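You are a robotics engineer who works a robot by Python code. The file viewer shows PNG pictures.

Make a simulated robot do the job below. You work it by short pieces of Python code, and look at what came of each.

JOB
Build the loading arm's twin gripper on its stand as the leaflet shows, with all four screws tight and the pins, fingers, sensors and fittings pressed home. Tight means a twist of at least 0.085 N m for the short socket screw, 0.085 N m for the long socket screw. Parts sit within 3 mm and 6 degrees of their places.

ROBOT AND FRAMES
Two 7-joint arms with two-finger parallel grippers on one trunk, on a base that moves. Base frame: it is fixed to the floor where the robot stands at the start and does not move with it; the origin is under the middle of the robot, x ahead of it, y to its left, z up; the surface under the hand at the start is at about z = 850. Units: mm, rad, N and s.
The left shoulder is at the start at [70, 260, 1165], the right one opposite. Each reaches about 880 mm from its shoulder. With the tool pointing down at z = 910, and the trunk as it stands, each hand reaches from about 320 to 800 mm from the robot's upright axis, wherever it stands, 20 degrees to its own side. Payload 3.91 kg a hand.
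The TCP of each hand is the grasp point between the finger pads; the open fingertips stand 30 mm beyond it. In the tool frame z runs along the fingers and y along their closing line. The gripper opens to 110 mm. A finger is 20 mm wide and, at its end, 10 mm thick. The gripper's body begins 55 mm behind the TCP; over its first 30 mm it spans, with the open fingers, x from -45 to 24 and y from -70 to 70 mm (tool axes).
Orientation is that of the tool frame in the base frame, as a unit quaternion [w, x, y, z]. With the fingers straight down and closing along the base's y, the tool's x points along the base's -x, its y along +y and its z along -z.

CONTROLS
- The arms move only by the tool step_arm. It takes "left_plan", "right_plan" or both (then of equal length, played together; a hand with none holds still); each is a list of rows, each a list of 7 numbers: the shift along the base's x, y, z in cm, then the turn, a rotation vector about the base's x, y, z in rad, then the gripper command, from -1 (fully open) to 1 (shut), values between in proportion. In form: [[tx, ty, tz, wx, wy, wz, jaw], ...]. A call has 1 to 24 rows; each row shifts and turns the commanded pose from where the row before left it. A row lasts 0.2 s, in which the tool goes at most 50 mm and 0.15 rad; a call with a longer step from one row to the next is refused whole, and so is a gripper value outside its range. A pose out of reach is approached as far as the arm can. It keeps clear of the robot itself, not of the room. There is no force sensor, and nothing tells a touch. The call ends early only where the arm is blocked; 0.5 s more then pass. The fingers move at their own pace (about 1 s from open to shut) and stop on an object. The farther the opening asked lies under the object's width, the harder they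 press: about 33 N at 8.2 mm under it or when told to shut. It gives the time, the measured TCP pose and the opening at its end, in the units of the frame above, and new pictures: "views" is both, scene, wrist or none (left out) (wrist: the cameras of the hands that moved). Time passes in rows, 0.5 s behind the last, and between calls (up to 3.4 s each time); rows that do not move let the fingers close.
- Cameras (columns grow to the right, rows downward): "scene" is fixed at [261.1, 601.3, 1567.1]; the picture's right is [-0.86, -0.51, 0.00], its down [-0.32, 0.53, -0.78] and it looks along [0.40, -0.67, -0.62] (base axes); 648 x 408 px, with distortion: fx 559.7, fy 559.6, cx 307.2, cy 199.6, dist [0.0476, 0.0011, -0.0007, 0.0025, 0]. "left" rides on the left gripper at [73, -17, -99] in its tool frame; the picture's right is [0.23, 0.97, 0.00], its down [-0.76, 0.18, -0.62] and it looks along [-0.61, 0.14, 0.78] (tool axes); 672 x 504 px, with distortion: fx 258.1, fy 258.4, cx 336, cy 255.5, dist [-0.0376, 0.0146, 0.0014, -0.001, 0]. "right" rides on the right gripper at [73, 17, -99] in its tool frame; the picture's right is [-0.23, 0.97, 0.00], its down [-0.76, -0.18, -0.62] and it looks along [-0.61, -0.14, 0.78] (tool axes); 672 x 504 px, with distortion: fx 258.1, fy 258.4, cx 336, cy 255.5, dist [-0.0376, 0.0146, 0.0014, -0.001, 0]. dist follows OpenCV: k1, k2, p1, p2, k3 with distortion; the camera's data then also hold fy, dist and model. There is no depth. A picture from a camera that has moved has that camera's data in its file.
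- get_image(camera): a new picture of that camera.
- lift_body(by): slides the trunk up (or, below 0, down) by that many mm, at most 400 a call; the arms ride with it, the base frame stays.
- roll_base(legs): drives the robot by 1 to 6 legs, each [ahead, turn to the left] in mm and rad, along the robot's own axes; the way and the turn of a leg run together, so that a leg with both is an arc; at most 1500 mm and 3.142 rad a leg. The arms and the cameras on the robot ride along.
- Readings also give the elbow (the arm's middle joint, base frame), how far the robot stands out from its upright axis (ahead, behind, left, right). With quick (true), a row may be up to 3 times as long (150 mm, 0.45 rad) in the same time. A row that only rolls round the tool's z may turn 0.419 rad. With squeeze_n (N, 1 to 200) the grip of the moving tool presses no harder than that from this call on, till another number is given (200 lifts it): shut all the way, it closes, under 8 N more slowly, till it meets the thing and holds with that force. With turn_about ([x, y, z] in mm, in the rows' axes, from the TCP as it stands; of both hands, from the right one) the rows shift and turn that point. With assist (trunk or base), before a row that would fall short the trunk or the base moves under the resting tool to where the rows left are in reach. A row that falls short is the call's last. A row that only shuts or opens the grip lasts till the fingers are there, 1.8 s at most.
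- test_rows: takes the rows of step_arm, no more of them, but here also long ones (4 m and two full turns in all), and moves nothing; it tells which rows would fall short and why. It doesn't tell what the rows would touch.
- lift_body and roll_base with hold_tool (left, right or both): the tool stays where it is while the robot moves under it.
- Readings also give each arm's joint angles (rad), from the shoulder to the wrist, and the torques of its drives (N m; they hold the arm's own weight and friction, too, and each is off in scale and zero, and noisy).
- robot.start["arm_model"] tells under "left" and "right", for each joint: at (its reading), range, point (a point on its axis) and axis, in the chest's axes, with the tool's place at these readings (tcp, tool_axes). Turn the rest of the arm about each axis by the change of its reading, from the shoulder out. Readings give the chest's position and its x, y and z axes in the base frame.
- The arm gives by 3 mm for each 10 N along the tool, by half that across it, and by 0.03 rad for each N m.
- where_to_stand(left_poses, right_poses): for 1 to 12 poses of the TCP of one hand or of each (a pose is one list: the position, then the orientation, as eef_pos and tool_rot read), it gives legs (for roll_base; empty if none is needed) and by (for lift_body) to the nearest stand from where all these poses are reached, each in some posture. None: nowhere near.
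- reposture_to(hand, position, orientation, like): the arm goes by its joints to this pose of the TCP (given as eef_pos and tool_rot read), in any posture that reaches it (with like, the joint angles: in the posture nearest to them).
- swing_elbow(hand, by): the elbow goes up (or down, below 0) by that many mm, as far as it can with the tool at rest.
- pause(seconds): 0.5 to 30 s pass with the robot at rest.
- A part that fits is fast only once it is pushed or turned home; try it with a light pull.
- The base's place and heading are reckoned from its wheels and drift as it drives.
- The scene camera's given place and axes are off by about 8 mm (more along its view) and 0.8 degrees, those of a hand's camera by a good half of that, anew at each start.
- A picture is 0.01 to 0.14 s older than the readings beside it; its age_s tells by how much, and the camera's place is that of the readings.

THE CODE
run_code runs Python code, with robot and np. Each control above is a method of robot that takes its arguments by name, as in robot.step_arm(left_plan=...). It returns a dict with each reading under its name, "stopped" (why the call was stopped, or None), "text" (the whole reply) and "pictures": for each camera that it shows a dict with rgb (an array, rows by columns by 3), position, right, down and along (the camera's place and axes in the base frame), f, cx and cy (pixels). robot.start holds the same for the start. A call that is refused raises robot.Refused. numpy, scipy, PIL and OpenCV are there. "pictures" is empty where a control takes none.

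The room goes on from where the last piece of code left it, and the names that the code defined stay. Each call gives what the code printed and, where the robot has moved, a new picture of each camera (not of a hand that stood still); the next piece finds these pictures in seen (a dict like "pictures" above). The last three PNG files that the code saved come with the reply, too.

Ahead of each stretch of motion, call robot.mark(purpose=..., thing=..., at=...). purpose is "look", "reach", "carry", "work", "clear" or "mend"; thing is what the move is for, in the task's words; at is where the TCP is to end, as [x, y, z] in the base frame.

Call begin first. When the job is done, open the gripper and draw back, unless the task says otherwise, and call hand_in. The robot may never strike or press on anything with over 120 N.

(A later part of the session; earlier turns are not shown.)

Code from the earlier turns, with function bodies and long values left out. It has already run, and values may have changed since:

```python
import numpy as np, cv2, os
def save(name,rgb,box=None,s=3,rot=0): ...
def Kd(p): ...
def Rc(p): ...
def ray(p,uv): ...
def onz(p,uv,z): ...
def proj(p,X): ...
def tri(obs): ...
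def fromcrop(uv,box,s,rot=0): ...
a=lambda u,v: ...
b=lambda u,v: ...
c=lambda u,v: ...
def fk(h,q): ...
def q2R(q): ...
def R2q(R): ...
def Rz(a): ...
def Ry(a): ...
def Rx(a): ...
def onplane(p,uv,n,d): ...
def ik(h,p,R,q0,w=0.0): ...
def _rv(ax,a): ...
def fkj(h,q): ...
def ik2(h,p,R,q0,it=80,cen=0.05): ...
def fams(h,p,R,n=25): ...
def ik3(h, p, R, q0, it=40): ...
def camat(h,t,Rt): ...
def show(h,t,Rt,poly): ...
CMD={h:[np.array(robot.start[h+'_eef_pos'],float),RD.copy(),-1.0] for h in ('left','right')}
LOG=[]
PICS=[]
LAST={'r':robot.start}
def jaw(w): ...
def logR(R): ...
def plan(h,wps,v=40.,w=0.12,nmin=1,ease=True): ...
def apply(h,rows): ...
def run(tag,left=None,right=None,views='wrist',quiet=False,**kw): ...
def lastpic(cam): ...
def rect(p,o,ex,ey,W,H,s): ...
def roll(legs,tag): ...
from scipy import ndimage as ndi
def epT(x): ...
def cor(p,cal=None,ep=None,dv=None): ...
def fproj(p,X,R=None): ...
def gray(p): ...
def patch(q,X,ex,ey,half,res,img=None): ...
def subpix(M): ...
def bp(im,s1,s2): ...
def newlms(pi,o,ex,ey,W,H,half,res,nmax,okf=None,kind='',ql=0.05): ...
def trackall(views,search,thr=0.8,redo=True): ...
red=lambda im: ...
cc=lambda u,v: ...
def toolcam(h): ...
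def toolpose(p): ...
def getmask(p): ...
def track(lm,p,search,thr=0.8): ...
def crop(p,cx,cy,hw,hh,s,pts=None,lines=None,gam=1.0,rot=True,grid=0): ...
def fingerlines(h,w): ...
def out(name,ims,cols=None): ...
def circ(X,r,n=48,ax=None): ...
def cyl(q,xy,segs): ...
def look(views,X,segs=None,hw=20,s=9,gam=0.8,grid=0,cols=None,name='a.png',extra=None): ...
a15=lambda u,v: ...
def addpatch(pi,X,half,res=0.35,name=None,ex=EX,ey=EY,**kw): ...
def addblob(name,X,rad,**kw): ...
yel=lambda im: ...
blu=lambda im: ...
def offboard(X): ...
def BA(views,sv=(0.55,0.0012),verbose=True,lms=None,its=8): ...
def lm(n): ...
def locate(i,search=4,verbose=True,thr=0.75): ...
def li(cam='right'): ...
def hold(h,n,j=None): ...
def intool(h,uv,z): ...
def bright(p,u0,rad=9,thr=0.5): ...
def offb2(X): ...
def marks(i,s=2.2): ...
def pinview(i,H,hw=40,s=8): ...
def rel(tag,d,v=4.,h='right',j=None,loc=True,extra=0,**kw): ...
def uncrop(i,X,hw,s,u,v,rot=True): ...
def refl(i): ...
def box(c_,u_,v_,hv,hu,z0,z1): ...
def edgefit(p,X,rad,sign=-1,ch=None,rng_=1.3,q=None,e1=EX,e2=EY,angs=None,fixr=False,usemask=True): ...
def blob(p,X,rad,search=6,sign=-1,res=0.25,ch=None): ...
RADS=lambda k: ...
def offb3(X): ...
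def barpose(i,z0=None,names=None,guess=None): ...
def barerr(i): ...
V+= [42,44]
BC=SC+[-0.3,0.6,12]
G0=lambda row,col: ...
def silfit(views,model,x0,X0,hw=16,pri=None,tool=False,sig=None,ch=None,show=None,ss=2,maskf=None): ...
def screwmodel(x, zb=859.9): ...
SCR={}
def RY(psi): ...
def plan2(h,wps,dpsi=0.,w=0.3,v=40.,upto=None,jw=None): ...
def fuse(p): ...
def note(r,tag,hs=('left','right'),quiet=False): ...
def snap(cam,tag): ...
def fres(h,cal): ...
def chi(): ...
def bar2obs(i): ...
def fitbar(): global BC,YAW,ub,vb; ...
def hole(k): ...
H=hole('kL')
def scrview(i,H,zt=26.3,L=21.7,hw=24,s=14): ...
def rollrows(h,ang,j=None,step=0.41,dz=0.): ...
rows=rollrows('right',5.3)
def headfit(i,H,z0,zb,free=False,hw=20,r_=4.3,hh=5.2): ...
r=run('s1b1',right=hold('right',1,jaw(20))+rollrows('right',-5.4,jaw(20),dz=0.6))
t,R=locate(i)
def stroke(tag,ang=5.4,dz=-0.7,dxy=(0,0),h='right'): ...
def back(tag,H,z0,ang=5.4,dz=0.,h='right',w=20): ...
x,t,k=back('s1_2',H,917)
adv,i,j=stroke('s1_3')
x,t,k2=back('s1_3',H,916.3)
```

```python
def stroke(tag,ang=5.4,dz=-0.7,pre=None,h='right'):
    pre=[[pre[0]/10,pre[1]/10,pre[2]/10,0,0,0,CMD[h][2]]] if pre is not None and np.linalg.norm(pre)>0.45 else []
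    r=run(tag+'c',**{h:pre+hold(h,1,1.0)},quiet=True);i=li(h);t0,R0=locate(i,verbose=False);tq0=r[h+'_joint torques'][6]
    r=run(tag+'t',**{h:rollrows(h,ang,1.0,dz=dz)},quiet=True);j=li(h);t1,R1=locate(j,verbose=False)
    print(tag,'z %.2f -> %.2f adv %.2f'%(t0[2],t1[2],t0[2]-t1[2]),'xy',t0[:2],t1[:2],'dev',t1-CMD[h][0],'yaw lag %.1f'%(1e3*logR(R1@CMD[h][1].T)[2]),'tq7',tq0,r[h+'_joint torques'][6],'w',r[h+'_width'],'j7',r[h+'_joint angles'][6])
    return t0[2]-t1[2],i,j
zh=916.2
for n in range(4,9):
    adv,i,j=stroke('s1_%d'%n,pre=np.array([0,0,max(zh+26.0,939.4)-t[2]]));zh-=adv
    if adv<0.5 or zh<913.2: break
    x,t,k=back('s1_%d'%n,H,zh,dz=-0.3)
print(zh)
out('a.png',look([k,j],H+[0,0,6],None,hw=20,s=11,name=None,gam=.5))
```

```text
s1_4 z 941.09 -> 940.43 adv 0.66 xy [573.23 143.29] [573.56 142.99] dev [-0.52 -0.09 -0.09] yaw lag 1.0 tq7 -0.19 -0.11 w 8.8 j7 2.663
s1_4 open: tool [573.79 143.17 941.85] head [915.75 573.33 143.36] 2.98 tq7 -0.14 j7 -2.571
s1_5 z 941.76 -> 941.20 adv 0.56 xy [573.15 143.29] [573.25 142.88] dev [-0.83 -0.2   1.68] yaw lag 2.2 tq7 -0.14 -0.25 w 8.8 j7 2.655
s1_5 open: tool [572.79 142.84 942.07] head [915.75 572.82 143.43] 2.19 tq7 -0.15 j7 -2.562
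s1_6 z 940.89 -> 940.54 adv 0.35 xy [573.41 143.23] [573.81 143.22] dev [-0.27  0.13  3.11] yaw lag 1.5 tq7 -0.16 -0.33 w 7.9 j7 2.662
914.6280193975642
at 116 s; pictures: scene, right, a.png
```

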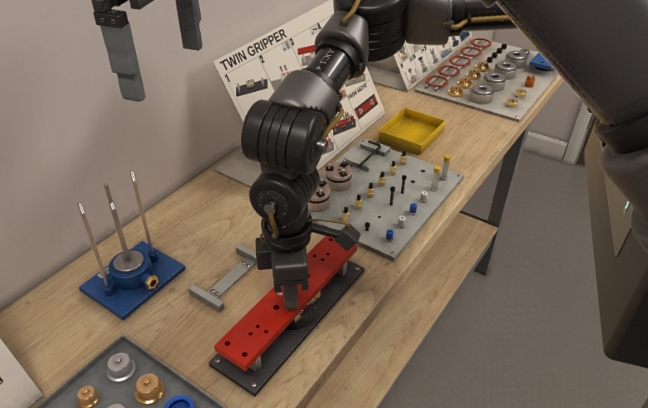

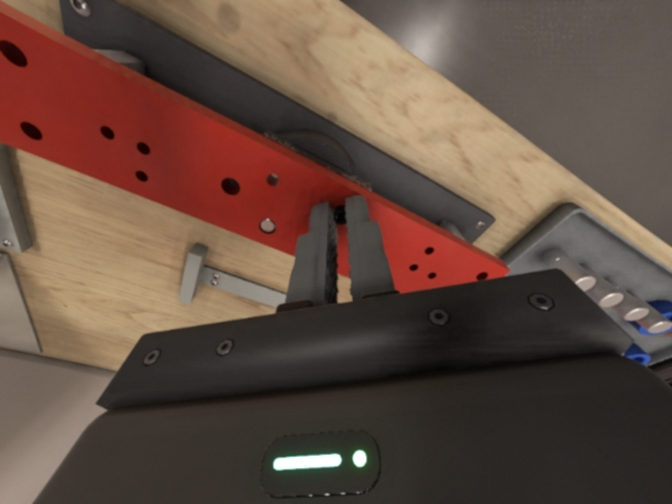

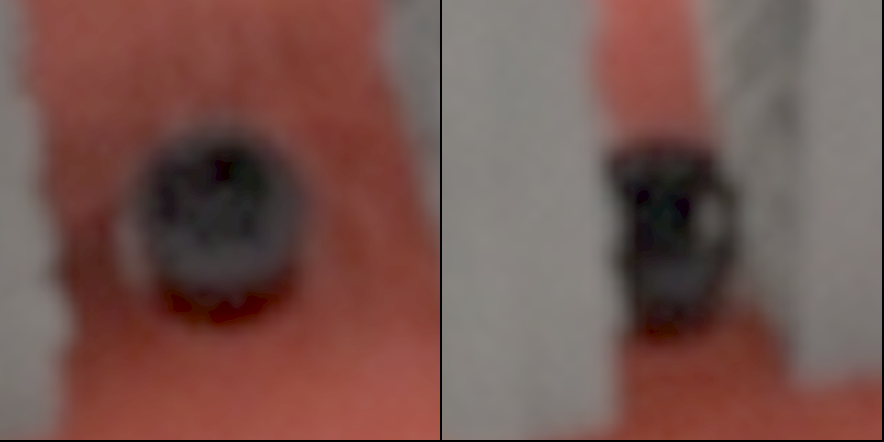

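```python
for tag,rd,cm in LOG[-22:]: print(tag,np.array(rd['right_joint torques']),'dz %.1f'%(rd['right_eef_pos'][2]-cm['right'][0][2]),'w',rd['right_width'],'chest',rd['chest position'][2],'j7',rd['right_joint angles'][6])
def tq(h='right',n=8):
    o=[]
    for k in range(n):
        r=robot.pause(seconds=0.5);o.append(r[h+'_joint torques'])
    LAST['r']=r;o=np.array(o);print('torque mean',o.mean(0).round(3).tolist(),'sd',o.std(0).round(3).tolist(),'w',r[h+'_width']);return o
o=tq();print(o[:,6])
t,R=toolpose(PICS[j]);out('a.png',scrview(j,H)+scrview(55,H),2)
```

```text
s1g [19.96  3.32  5.97  1.48  0.07  0.01 -0.15] dz -0.6 w 8.6 chest 1307.4 j7 -1.503
s1c [22.79  4.25  6.49 -1.88  0.16 -0.1  -0.17] dz 0.8 w 8.6 chest 1306.7 j7 -2.498
s1d [23.3   4.7   5.92 -1.14  0.11 -0.05 -0.18] dz -2.5 w 8.6 chest 1306.7 j7 -2.506
s1e [22.99  4.15  6.27 -1.88  0.15 -0.01 -0.18] dz -1.0 w 8.6 chest 1306.7 j7 -2.51
s1f [22.9   3.67  5.99 -1.62  0.08  0.02 -0.15] dz -0.5 w 8.6 chest 1306.7 j7 -2.513
s1h [19.92  4.27  5.12 -0.01 -0.32  0.68 -0.19] dz 1.9 w 8.6 chest 1306.4 j7 -2.519
s1t1 [20.42  1.58  6.81  0.96  0.44  0.69 -0.13] dz 0.5 w 8.6 chest 1307.2 j7 2.665
s1b1 [22.62  4.87  5.61 -1.96  0.14  0.05 -0.19] dz -1.8 w 20.5 chest 1307.8 j7 -2.553
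s1_2c [24.23  3.88  6.26 -2.08  0.64 -0.37 -0.13] dz -2.2 w 8.6 chest 1306.9 j7 -2.553
s1_2t [24.16  1.34  8.38 -0.76  0.56  0.11 -0.15] dz -2.6 w 8.5 chest 1309.9 j7 2.663
s1_2b [23.77  3.72  5.36 -2.03  0.05  0.09 -0.2 ] dz -1.0 w 20.3 chest 1310.0 j7 -2.571
s1_3c [23.58  3.87  5.78 -1.6  -0.06  0.17 -0.13] dz -0.7 w 8.8 chest 1310.0 j7 -2.571
s1_3t [22.87  1.94  6.16  0.06 -0.14  0.47 -0.15] dz 0.4 w 8.7 chest 1309.8 j7 2.653
s1_3b [23.2   5.13  5.5  -2.05 -0.01  0.1  -0.21] dz 0.9 w 19.7 chest 1308.1 j7 -2.555
s1_4c [23.63  4.6   5.78 -2.21  0.42 -0.26 -0.19] dz -0.9 w 8.8 chest 1308.1 j7 -2.552
s1_4t [26.21  2.81  7.85 -0.64 -0.14 -0.02 -0.11] dz -0.9 w 8.8 chest 1307.7 j7 2.663
s1_4b [22.93  4.34  5.92 -1.76  0.01  0.01 -0.14] dz 1.5 w 19.5 chest 1307.6 j7 -2.571
s1_5c [23.54  4.21  5.24 -2.18 -0.21 -0.12 -0.14] dz 0.7 w 8.9 chest 1307.6 j7 -2.571
s1_5t [22.97  2.74  6.52 -0.73  0.24 -0.14 -0.25] dz -0.1 w 8.8 chest 1304.3 j7 2.655
s1_5b [23.41  4.15  5.39 -2.    0.06  0.08 -0.15] dz 2.0 w 19.8 chest 1309.3 j7 -2.562
s1_6c [22.43  3.78  5.7  -1.91  0.32  0.21 -0.16] dz 2.8 w 8.6 chest 1308.5 j7 -2.562
s1_6t [22.79  2.66  6.79 -0.73  0.45 -0.12 -0.33] dz 3.0 w 7.9 chest 1307.3 j7 2.662
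torque mean [23.29, 2.702, 6.765, -0.573, 0.206, -0.029, -0.21] sd [0.157, 0.224, 0.248, 0.229, 0.084, 0.105, 0.047] w 7.9
[-0.31 -0.22 -0.16 -0.2  -0.16 -0.23 -0.23 -0.17]
at 120 s; pictures: scene, a.png
```

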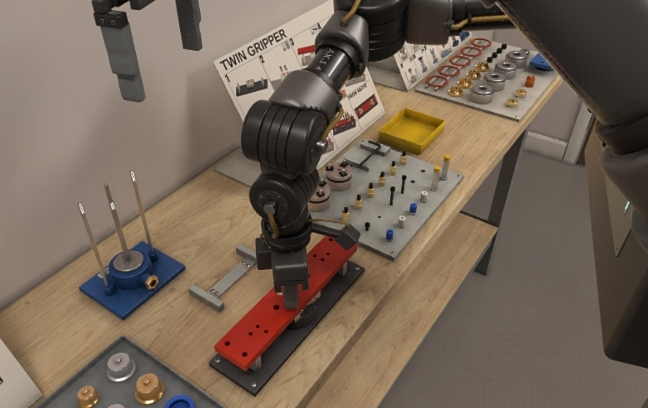

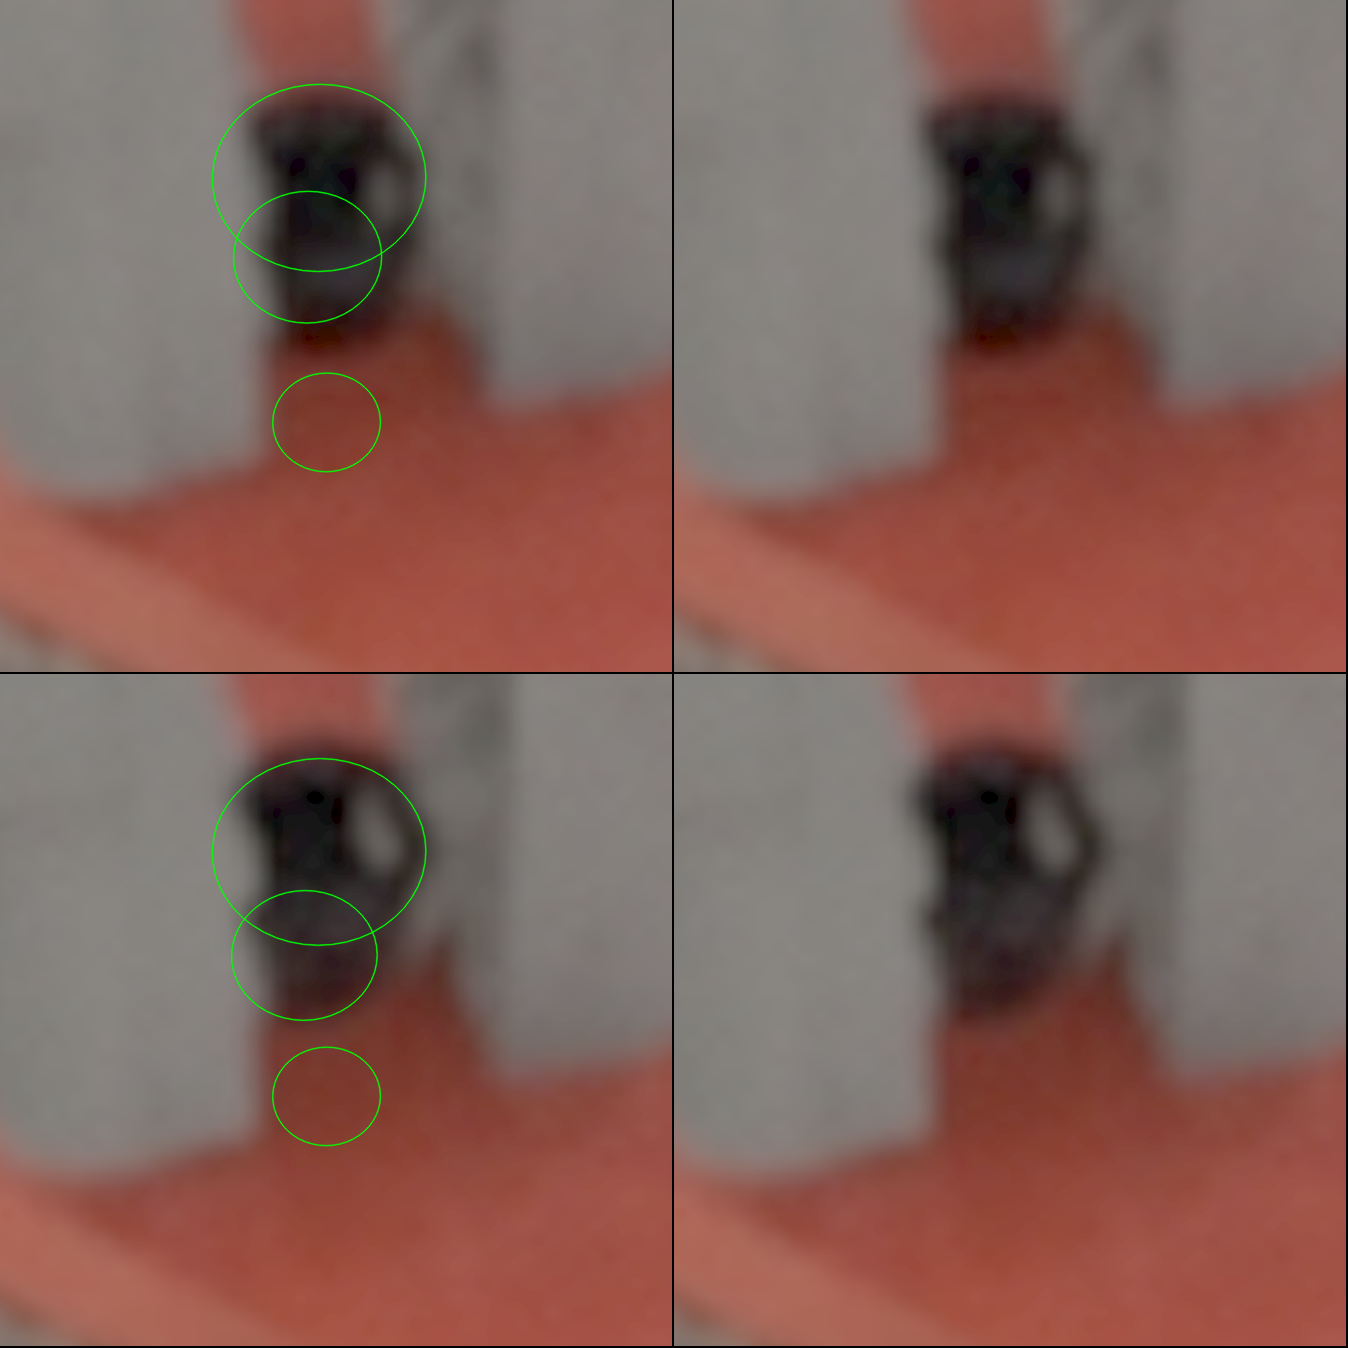

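```python
r=run('s1n',right=rollrows('right',0.1,1.0,step=0.05));print(r['right_joint torques'],r['right_width']);i=li();locate(i)
o=tq();print(o[:,6])
```

```text
s1n right cmd [574.1 143.1 937.4] d [-0.7  0.6  3. ] dr(mrad) [5. 2. 5.] w 7.7 q [ 1.52 -0.11 -1.89  1.38 -1.25  0.02  2.75] camd [0.32 0.08 3.18]
[23.17, 2.87, 6.87, -0.4, 0.05, -0.06, -0.1] 7.7
loc 71 s1n 14 med 0.09 max 0.63 dv [-0.22 -0.62 -0.01 -0.12  0.54  0.14] tool [573.64 143.05 940.52] -cmd [-0.44 -0.03  3.1 ] rot [2.94 0.59 5.48]
torque mean [23.434, 2.785, 6.771, -0.529, 0.031, -0.049, -0.14] sd [0.181, 0.202, 0.15, 0.199, 0.041, 0.012, 0.019] w 7.7
[-0.1  -0.14 -0.12 -0.15 -0.16 -0.15 -0.15 -0.15]
at 125 s; pictures: scene, right
```

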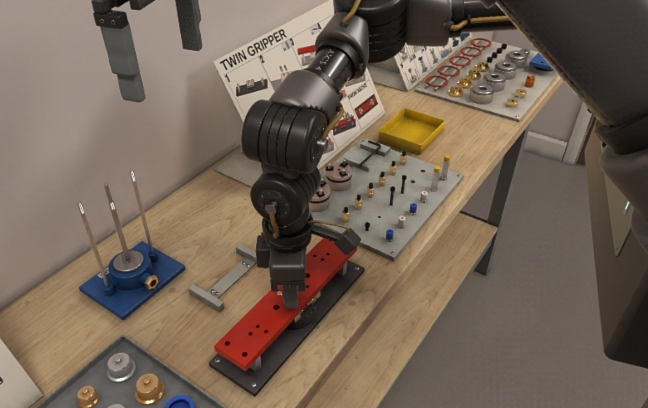

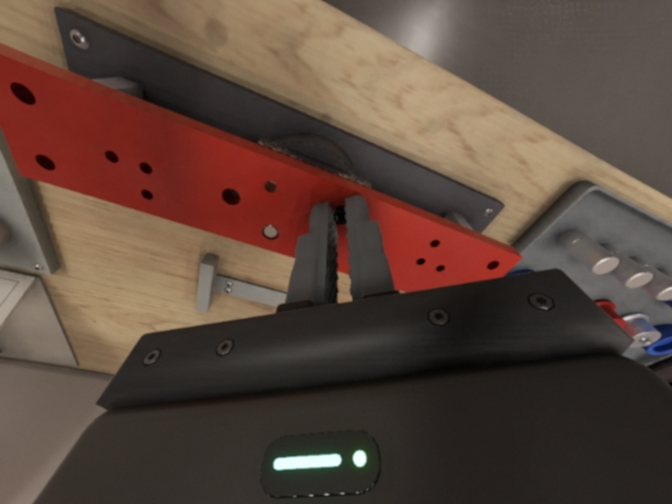

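```python
robot.mark(purpose='clear',thing='short socket screw',at=[574,140,962])
r=run('s1r',right=hold('right',1,jaw(22))+[[0,0,1.0,0,0,0,jaw(22)],[0,-0.3,1.2,0,0,0,jaw(22)]]);i=li();t,R=locate(i);V.append(i)
print(headfit(i,H,914,BC[2],True,hh=6))
ims=look([i],H+[0,0,3],[(4.25,BC[2],BC[2]+6)],hw=20,s=14,name=None,gam=.5)+look([i],H+[0,0,3],None,hw=20,s=14,name=None,gam=.5)
x,e_=silfit([47,48,13,0,7,8,11],screwmodel,SCR[0],SCR[0][:3]-[0,0,8],hw=22,pri=np.array([3,3,3,.3,.5,.3,.3]));print(x,e_);SCR[0]=x
X=x[:3];robot.mark(purpose='reach',thing='short socket screw',at=[567,-113,902])
rows=plan2('right',[([573,110,975],jaw(22),25),([568,-90,970],jaw(22)),([X[0],X[1],945],jaw(22),25),([X[0],X[1],925],jaw(22),12),([X[0],X[1],912],jaw(18),7)],4.2,upto=(0,3),w=0.35)
print(len(rows),robot.test_rows(right_plan=rows)['text'])
r=run('s2a',right=rows,quick=True)
i=li();t,R=locate(i);V.append(i)
def headintool(i,x):
    t,R=toolpose(PICS[i]);x2,e_=silfit([i],screwmodel,x,x[:3]-[0,0,6],hw=22,pri=np.array([3,3,.05,.05,.05,.05,.05]),maskf=lambda p:ndi.binary_dilation(getmask(p),iterations=4));print(x2,e_,'head in tool',R.T@(x2[:3]-t));return x2[:3]
Xh=headintool(i,x)
out('a.png',ims+look([i],X-[0,0,4],[(2.5,860,870),(4.4,870,876)],hw=20,s=14,name=None,gam=.5),3)
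```

```text
s1r right cmd [574.1 140.1 959.4] d [-1.1  1.6  3.7] dr(mrad) [ 6. -0.  3.] w 21.2 q [ 1.56 -0.09 -1.86  1.42 -1.29  0.03  2.78] camd [-0.98  1.48  3.78]
loc 72 s1r 18 med 0.13 max 0.69 dv [-0.07 -1.24  0.32 -0.41 -0.39  0.27] tool [573.   140.77 963.57] -cmd [-1.07  0.69  4.14] rot [ 4.78 -0.96  4.34]
(array([916.96, 572.02, 142.46]), np.float64(0.85))
[ 566.8  -113.51  875.83    4.69    3.55    0.17    0.26] 1.05
17 every row is in reach
s2a right cmd [ 566.8 -113.5  912. ] d [ 0.2 -0.3  3.8] dr(mrad) [ 2. -1. -0.] w 17.7 q [ 1.63  0.5  -2.18  2.02 -1.01 -0.19 -1.49] camd [ 0.49 -0.44  4.01]
loc 73 s2a 2 med 0.07 max 0.08 dv [-0.04  0.23 -1.19  0.6   0.29 -0.04] tool [ 566.93 -113.52  914.65] -cmd [ 0.13 -0.01  2.65] rot [2.33 1.61 0.24]
[ 566.81 -113.51  875.83    4.61    3.61    0.3     0.25] 1.62 head in tool [-0.11  0.09 38.83]
at 130 s; pictures: scene, right, a.png
```

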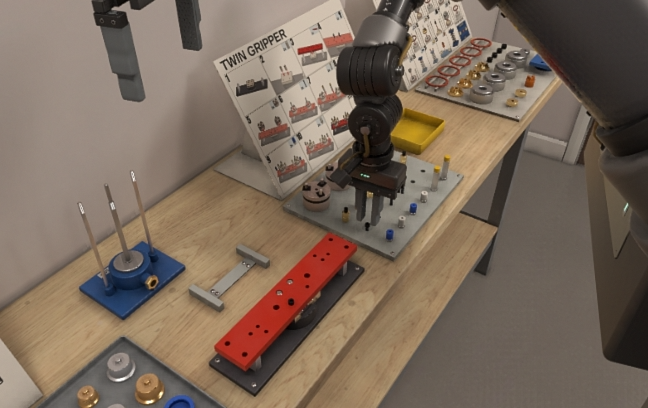

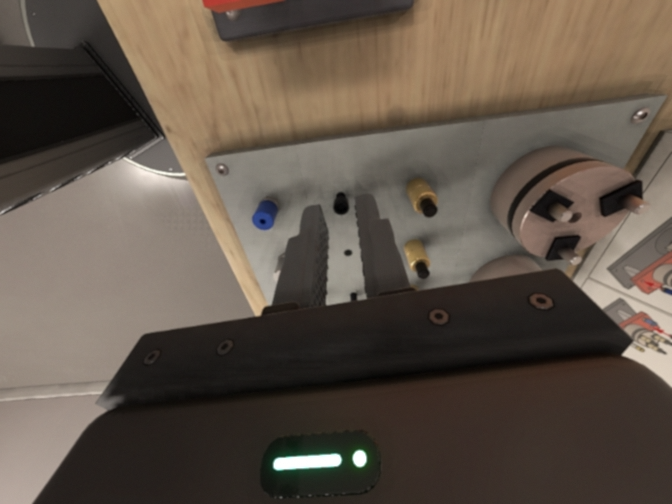

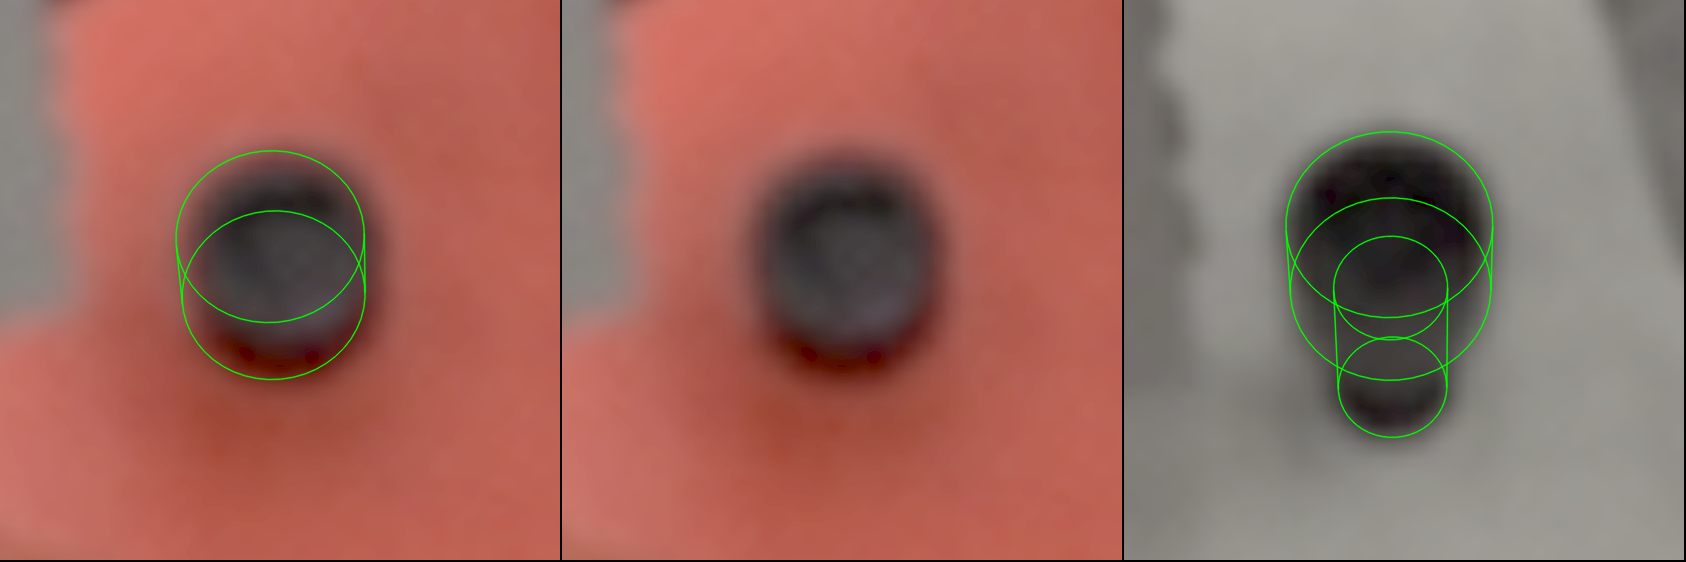

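```python
def rebase(h,t): CMD[h][0]=np.array(t,float).copy()
rebase('right',t)
r=run('s2b',right=plan('right',[(np.r_[Xh[:2],902.3],None,jaw(17))],v=4.5,ease=False))
i=li();t,R=locate(i);Xh=headintool(i,x);d_=np.r_[Xh[:2],902.3]-t;print(d_)
pre=[[d_[0]/10,d_[1]/10,d_[2]/10,0,0,0,jaw(17)]] if np.linalg.norm(d_)>0.6 else []
r=run('s2g',right=pre+hold('right',1,1.0));i=li();t,R=locate(i)
robot.mark(purpose='carry',thing='short socket screw',at=[570,101,945])
p0=CMD['right'][0].copy();H=hole('kR');A2=lm('hkR')['X'];print(H,A2,lm('hkL')['X']);H=np.r_[(H[:2]*2+A2[:2])/3,H[2]]
rows=plan2('right',[(p0+[0,0,16],None,10),(p0+[0,6,65],None,25),([567,-60,985],None),([H[0],H[1]-25,985],None),([H[0],H[1],976],None,20),([H[0],H[1],963],None,7)],1.35,w=0.15,upto=(1,5))
print(len(rows),robot.test_rows(right_plan=rows)['text'])
r=run('s2c',right=rows)
j=li();t,R=locate(j);V.append(j);print(t+R@[0,0,48]-H)
out('a.png',scrview(j,H))
```

```text
s2b right cmd [ 566.8 -113.5  902.3] d [-1.1  1.  -0.8] dr(mrad) [ 1.  1. -0.] w 17.7 q [ 1.6   0.5  -2.19  2.   -1.   -0.21 -1.5 ] camd [-0.83  0.56  0.01]
loc 74 s2b 1 med 0.07 max 0.07 dv [-0.14 -0.6   0.41 -0.47  0.19  0.12] tool [ 565.52 -113.34  902.35] -cmd [-1.3   0.17  0.05] rot [ 0.13  2.1  -0.3 ]
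[ 566.89 -113.51  875.85    4.69    3.66    0.15    0.28] 1.49 head in tool [-0.2   1.52 26.5 ]
[ 1.37 -0.16 -0.05]
s2g right cmd [ 568.2 -113.7  902.2] d [-0.7 -0.4 -0.4] dr(mrad) [ 1.  1. -0.] w 8.3 q [ 1.6   0.5  -2.19  2.   -1.   -0.21 -1.51] camd [-0.   -0.07 -0.24]
loc 75 s2g 1 med 0.04 max 0.04 dv [-0.41  0.03  0.19 -0.04  0.29 -0.14] tool [ 567.28 -113.89  902.12] -cmd [-0.91 -0.22 -0.13] rot [ 0.37  1.87 -0.09]
[569.61 101.78 907.86] [569.88 101.16 896.05] [573.63 142.95 896.06]
14 every row is in reach
s2c right cmd [569.7 101.6 963. ] d [ 0.  -0.5 -0.6] dr(mrad) [ 3. -3.  2.] w 8.2 q [ 1.73 -0.05 -2.12  1.63 -1.    0.12 -2.61] camd [-1.32 -0.01 -0.79]
loc 76 s2c 18 med 0.13 max 1.40 dv [ 0.27 -0.11  0.09 -0.1  -0.18  0.45] tool [569.56 101.43 962.49] -cmd [-0.14 -0.15 -0.51] rot [ 2.58 -3.7   2.38]
[-0.03 -0.19  6.64]
at 135 s; pictures: scene, right, a.png
```

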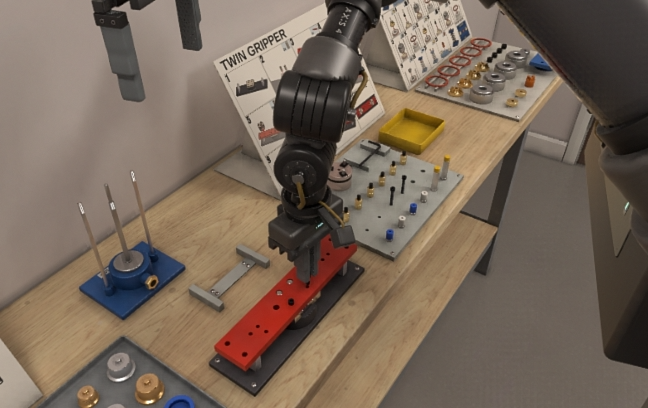

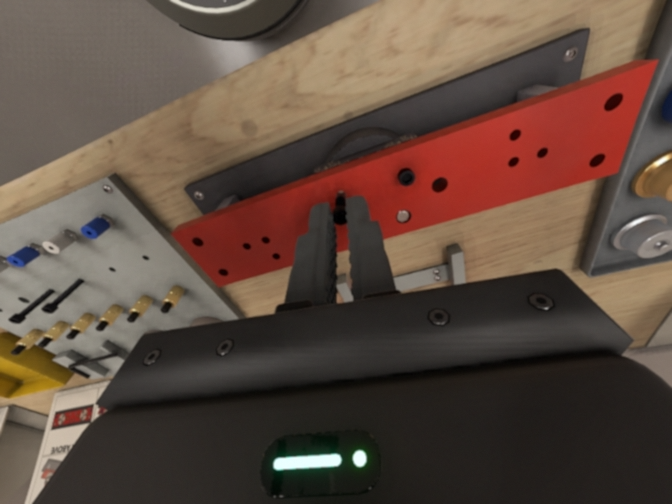

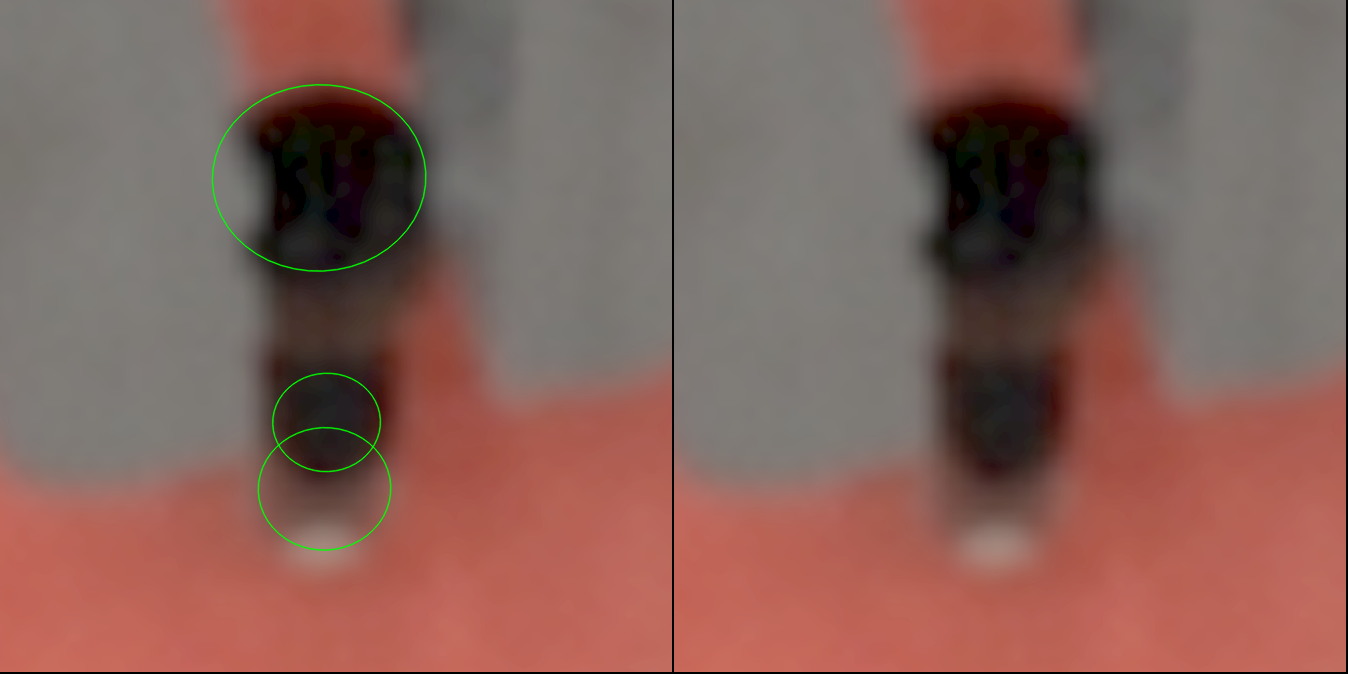

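```python
r=rel('s2f',[0.2,0.1,-11],v=3);i=li();t,R=toolpose(PICS[i]);er=t+R@[0,0,48]-H;print(er)
if er[2]<-3.3:
    r=rel('s2h',[0,0,-9.5],v=4);i=li();t,R=toolpose(PICS[i]);er=t+R@[0,0,48]-H;print(er)
    if er[2]<-10.5:
        robot.mark(purpose='work',thing='short socket screw',at=[570,101,940])
        r=run('s2t1',right=rollrows('right',5.4));j=li();t1,R=locate(j);print('adv',t[2]-t1[2],r['right_joint torques'])
        out('a.png',scrview(i,H)+scrview(j,H),2)
```

```text
s2f right cmd [569.9 101.7 952. ] d [-0.6  0.2  0.3] dr(mrad) [ 5. -4. -0.] w 8.2 q [ 1.71 -0.06 -2.13  1.62 -1.    0.1  -2.61] camd [-2.12  0.39  0.21]
loc 77 s2f 17 med 0.14 max 1.16 dv [ 0.08 -0.38  0.14 -0.81 -0.33  1.12] tool [568.95 101.73 952.59] -cmd [-0.95  0.05  0.59] rot [ 2.94 -4.86  1.06]
  torques [22.08, 4.1, 5.77, -0.32, 0.21, 0.29, -0.2] chest z 1305.7
[-0.58  0.13 -3.27]
at 136 s; pictures: scene, right
```

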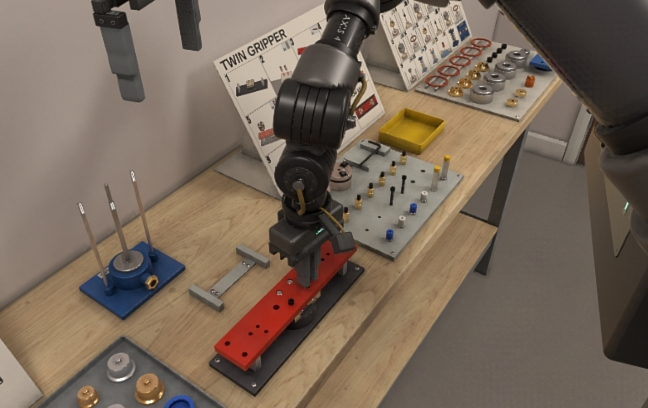

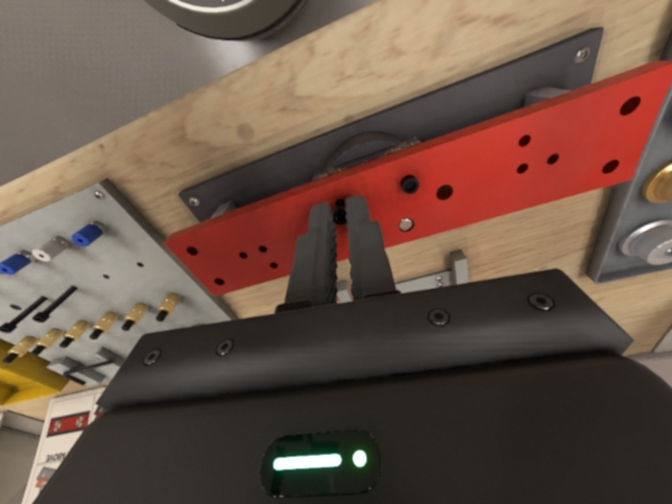

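```python
ims=scrview(i,H)
r=rel('s2h',[0.6,-0.2,-10],v=4);i=li();t,R=toolpose(PICS[i]);er=t+R@[0,0,48]-H;print(er);ims+=scrview(i,H)
if er[2]<-10.5:
    robot.mark(purpose='work',thing='short socket screw',at=[570,101,940])
    r=run('s2t1',right=rollrows('right',5.4));j=li();t1,R=locate(j);print('adv',t[2]-t1[2],r['right_joint torques']);ims+=scrview(j,H)
out('a.png',[cv2.resize(m,None,fx=.7,fy=.7) for m in ims],2)
```

```text
s2h right cmd [570.5 101.5 942. ] d [-1.9 -0.2  1.8] dr(mrad) [ 5. -6. -0.] w 8.2 q [ 1.69 -0.06 -2.14  1.6  -0.99  0.1  -2.62] camd [-0.82 -0.11  1.61]
loc 78 s2h 17 med 0.19 max 1.44 dv [ 0.02  0.07  0.44 -0.26 -0.09  0.77] tool [569.46 101.52 944.31] -cmd [-1.04  0.04  2.31] rot [ 3.41 -5.78  0.09]
  torques [20.02, 3.05, 4.68, -0.06, 0.37, 0.18, -0.15] chest z 1306.2
[ -0.03  -0.06 -11.54]
s2t1 right cmd [570.5 101.5 942. ] d [-1.4 -1.1  1.2] dr(mrad) [ 4.  3. -5.] w 8.2 q [ 1.52  0.01 -1.87  1.54 -1.27 -0.04  2.65] camd [-1.94 -0.44  1.49]
loc 79 s2t1 16 med 0.11 max 0.76 dv [ 0.8   0.16  0.18  0.68 -0.8   0.77] tool [569.54 101.04 943.51] -cmd [-0.96 -0.43  1.51] rot [ 3.96  2.6  -2.74]
adv 0.8038437557688667 [21.44, 2.39, 6.58, -0.38, -0.02, 0.01, -0.16]
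at 141 s; pictures: scene, right, a.png
```

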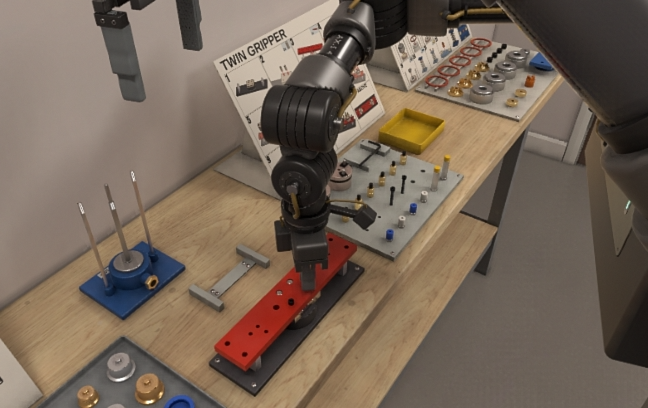

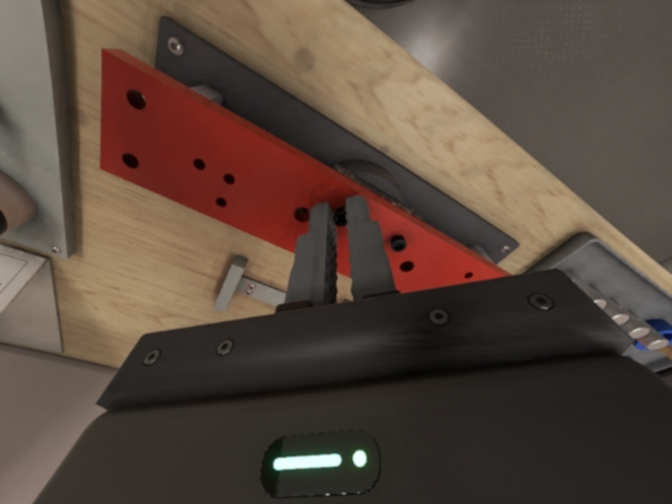

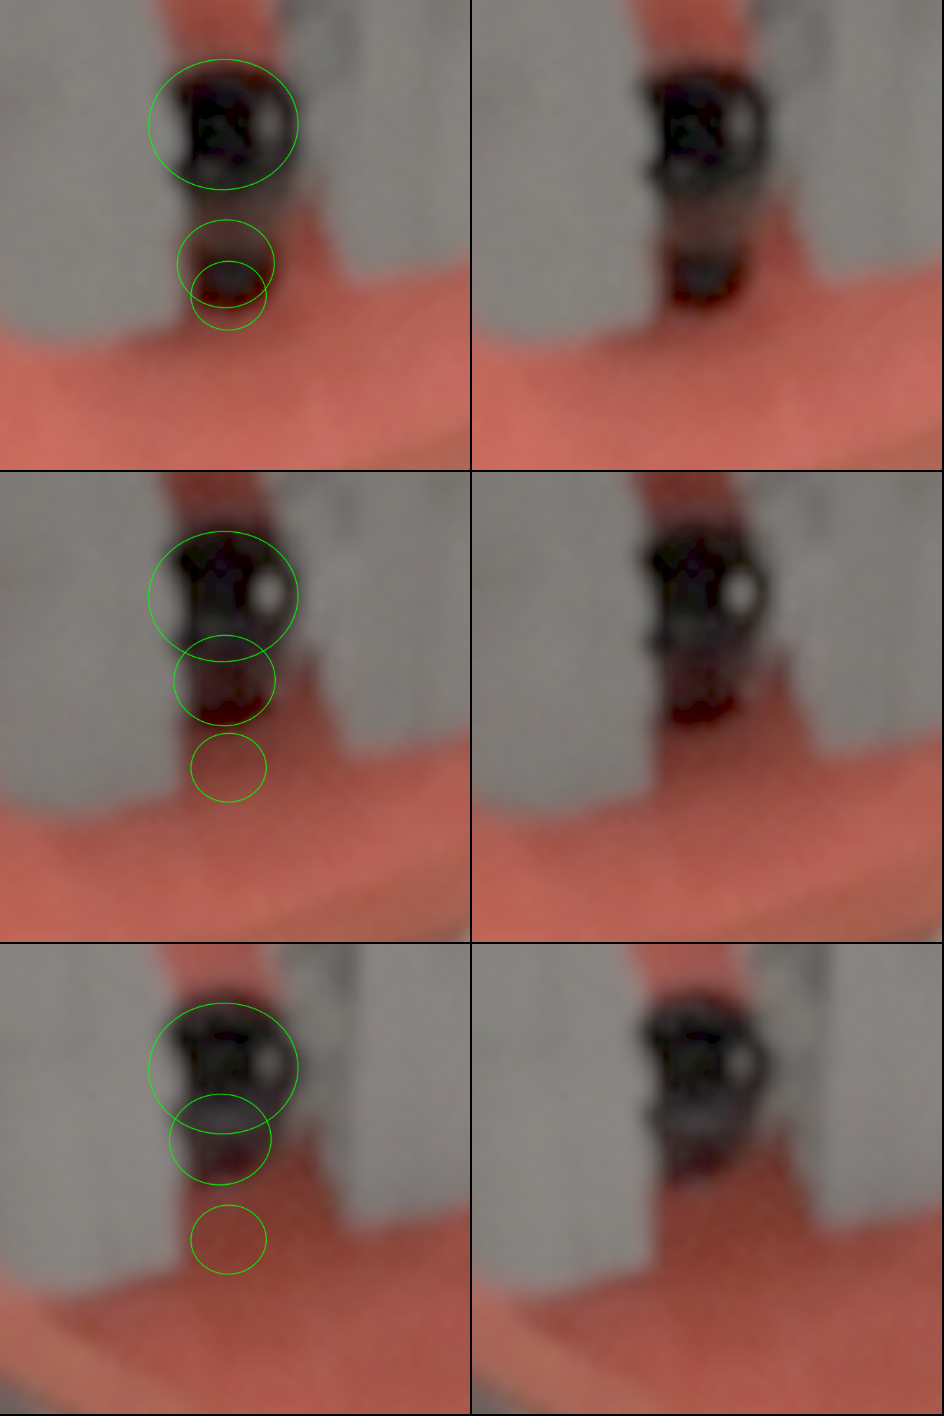

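```python
A2=np.array([569.75,101.15,BC[2]])
zh=916.3
for n in range(2,7):
    x,t,k=back('s2_%d'%(n-1),A2,zh,dz=-0.6)
    d_=np.r_[A2[:2],max(zh+25.8,939.2)]-t
    adv,i,j=stroke('s2_%d'%n,pre=d_*[0.7,0.7,0.8]);zh-=adv
    if adv<0.3: break
print(zh)
out('a.png',scrview(j,A2))
```

```text
s2_1 open: tool [570.02 101.5  942.13] head [918.09 569.7  101.38] 2.94 tq7 -0.16 j7 -2.585
s2_2 z 941.99 -> 941.35 adv 0.64 xy [570.33 101.35] [570.25 101.48] dev [-0.25  0.    0.65] yaw lag 1.5 tq7 -0.2 -0.1 w 8.4 j7 2.656
s2_2 open: tool [570.07 101.27 942.22] head [917.17 569.68 101.43] 3.25 tq7 -0.14 j7 -2.569
s2_3 z 942.06 -> 941.32 adv 0.75 xy [570.59 101.21] [570.29 101.53] dev [0.01 0.13 2.52] yaw lag 2.2 tq7 -0.19 -0.11 w 8.6 j7 2.651
s2_3 open: tool [570.46 101.18 941.57] head [916.15 569.73 101.32] 2.75 tq7 -0.19 j7 -2.576
s2_4 z 941.53 -> 940.95 adv 0.58 xy [571.11 101.15] [570.45 101.94] dev [0.68 0.57 4.14] yaw lag -1.4 tq7 -0.17 -0.08 w 8.6 j7 2.663
s2_4 open: tool [568.83 101.8  941.51] head [915.85 569.42 101.38] 2.39 tq7 -0.15 j7 -2.555
s2_5 z 939.96 -> 939.20 adv 0.77 xy [569.86 101.32] [569.89 101.18] dev [-0.53  0.26  4.8 ] yaw lag 1.3 tq7 -0.17 -0.24 w 8.9 j7 2.646
s2_5 open: tool [570.15 100.7  939.75] head [915.73 569.12 101.5 ] 2.55 tq7 -0.16 j7 -2.583
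s2_6 z 939.68 -> 939.30 adv 0.39 xy [570.32 101.23] [569.66 101.22] dev [-0.48 -0.01  6.5 ] yaw lag 2.9 tq7 -0.09 -0.21 w 8.1 j7 2.648
913.1772242559452
at 180 s; pictures: scene, right, a.png
```

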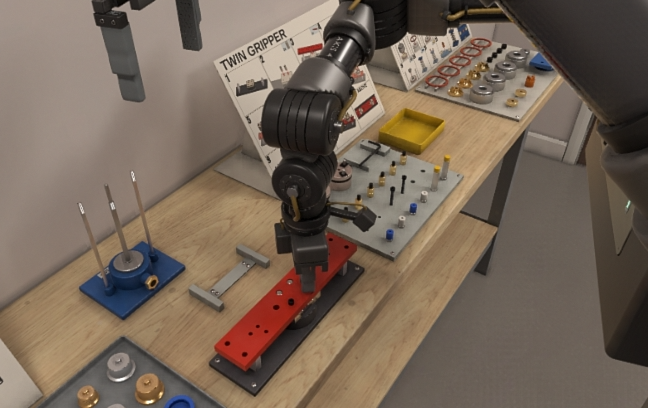

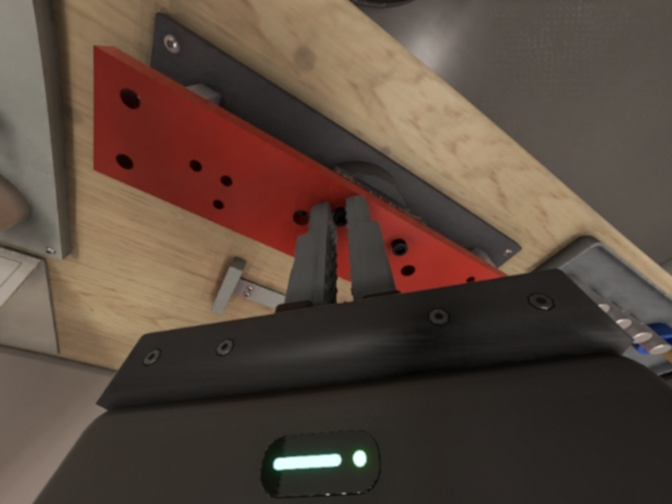

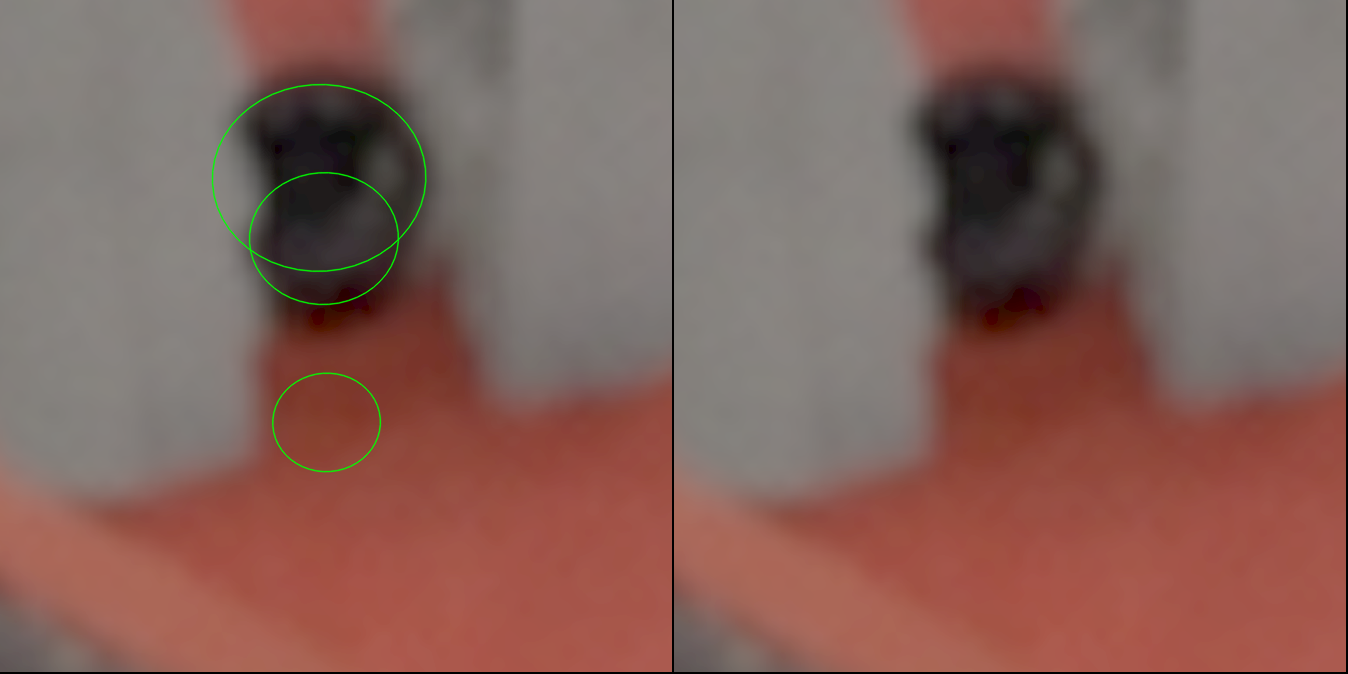

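```python
robot.mark(purpose='clear',thing='short socket screw',at=[570,98,962])
r=run('s2r',right=hold('right',1,jaw(20))+[[0,0,1.0,0,0,0,jaw(20)],[0,-0.3,1.2,0,0,0,jaw(20)]]);i=li();t,R=locate(i);V.append(i);rebase('right',t)
for n in('BkL','BkR'): lm(n)['until']=46
V+=[56,k]
for kk in V:
    if kk>=46: bar2obs(kk)
for n in('BkL','BkR'): lm(n)['obs']={a_:b_ for a_,b_ in lm(n)['obs'].items() if a_<=46}
BA(V,sv=(.45,.001),verbose=[i]);fitbar()
C={k_:cor(PICS[k_]) for k_ in (13,15,16,19,28,7)}
print(tri([(C[13],cc(931,373)),(C[15],a15(1304,107))]),tri([(C[13],cc(1180,375)),(C[19],(143,178))]),tri([(C[13],cc(1160,442)),(C[15],a15(1478,380))]))
out('a.png',[crop(PICS[28],120,215,110,90,4,grid=20),crop(PICS[16],175,255,110,90,4,grid=20),crop(PICS[13],300,190,55,45,8,grid=10),crop(PICS[7],95,85,55,45,8,grid=10)],2)
```

```text
s2r right cmd [570.1  98.2 954.8] d [ 1.  -2.2  6.6] dr(mrad) [5. 1. 4.] w 20.1 q [ 1.59  0.02 -1.9   1.59 -1.24  0.01  2.69] camd [ 1.92 -1.9   6.1 ]
loc 95 s2r 20 med 0.16 max 0.75 dv [-0.14  0.57  0.04  1.8  -0.35 -0.29] tool [571.47  97.18 961.35] -cmd [ 1.33 -1.05  6.56] rot [ 5.72 -0.24  3.33]
left [ 4.38 -2.39 11.98 -4.25  4.54  0.2 ] sd [0.17 0.18 0.26 0.87 0.75 0.66]
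right [-2.43  2.08  1.16  3.49 -2.09  1.58] sd [0.1  0.13 0.18 0.44 0.43 0.41]
scene [-3.44  7.74 -9.67 -7.82 -3.88 10.93] sd [0.92 0.9  0.61 0.87 0.91 0.68]
{0: array([-0.25,  2.67,  4.67])} {'bar': 877.95, 'body': 896.63, 'wood': 849.94, 'fit': 881.84, 'fl': 896.04, 'bar2': 907.88}
95 right s2r 23 med 0.10 max 0.71 [-0.16  0.63  0.12  1.52 -0.18 -0.46]
bar [585.33 121.49 907.88] 0.08887707330687465 scale 0.9988615943763596 max 0.03 12
(array([ 661.9 , -277.77,  878.08]), [0.12, 0.16]) (array([ 685.37, -369.54,  878.27]), [0.07, 0.16]) (array([ 659.35, -365.79,  874.34]), [0.41, 0.67])
at 182 s; pictures: scene, right, a.png
```

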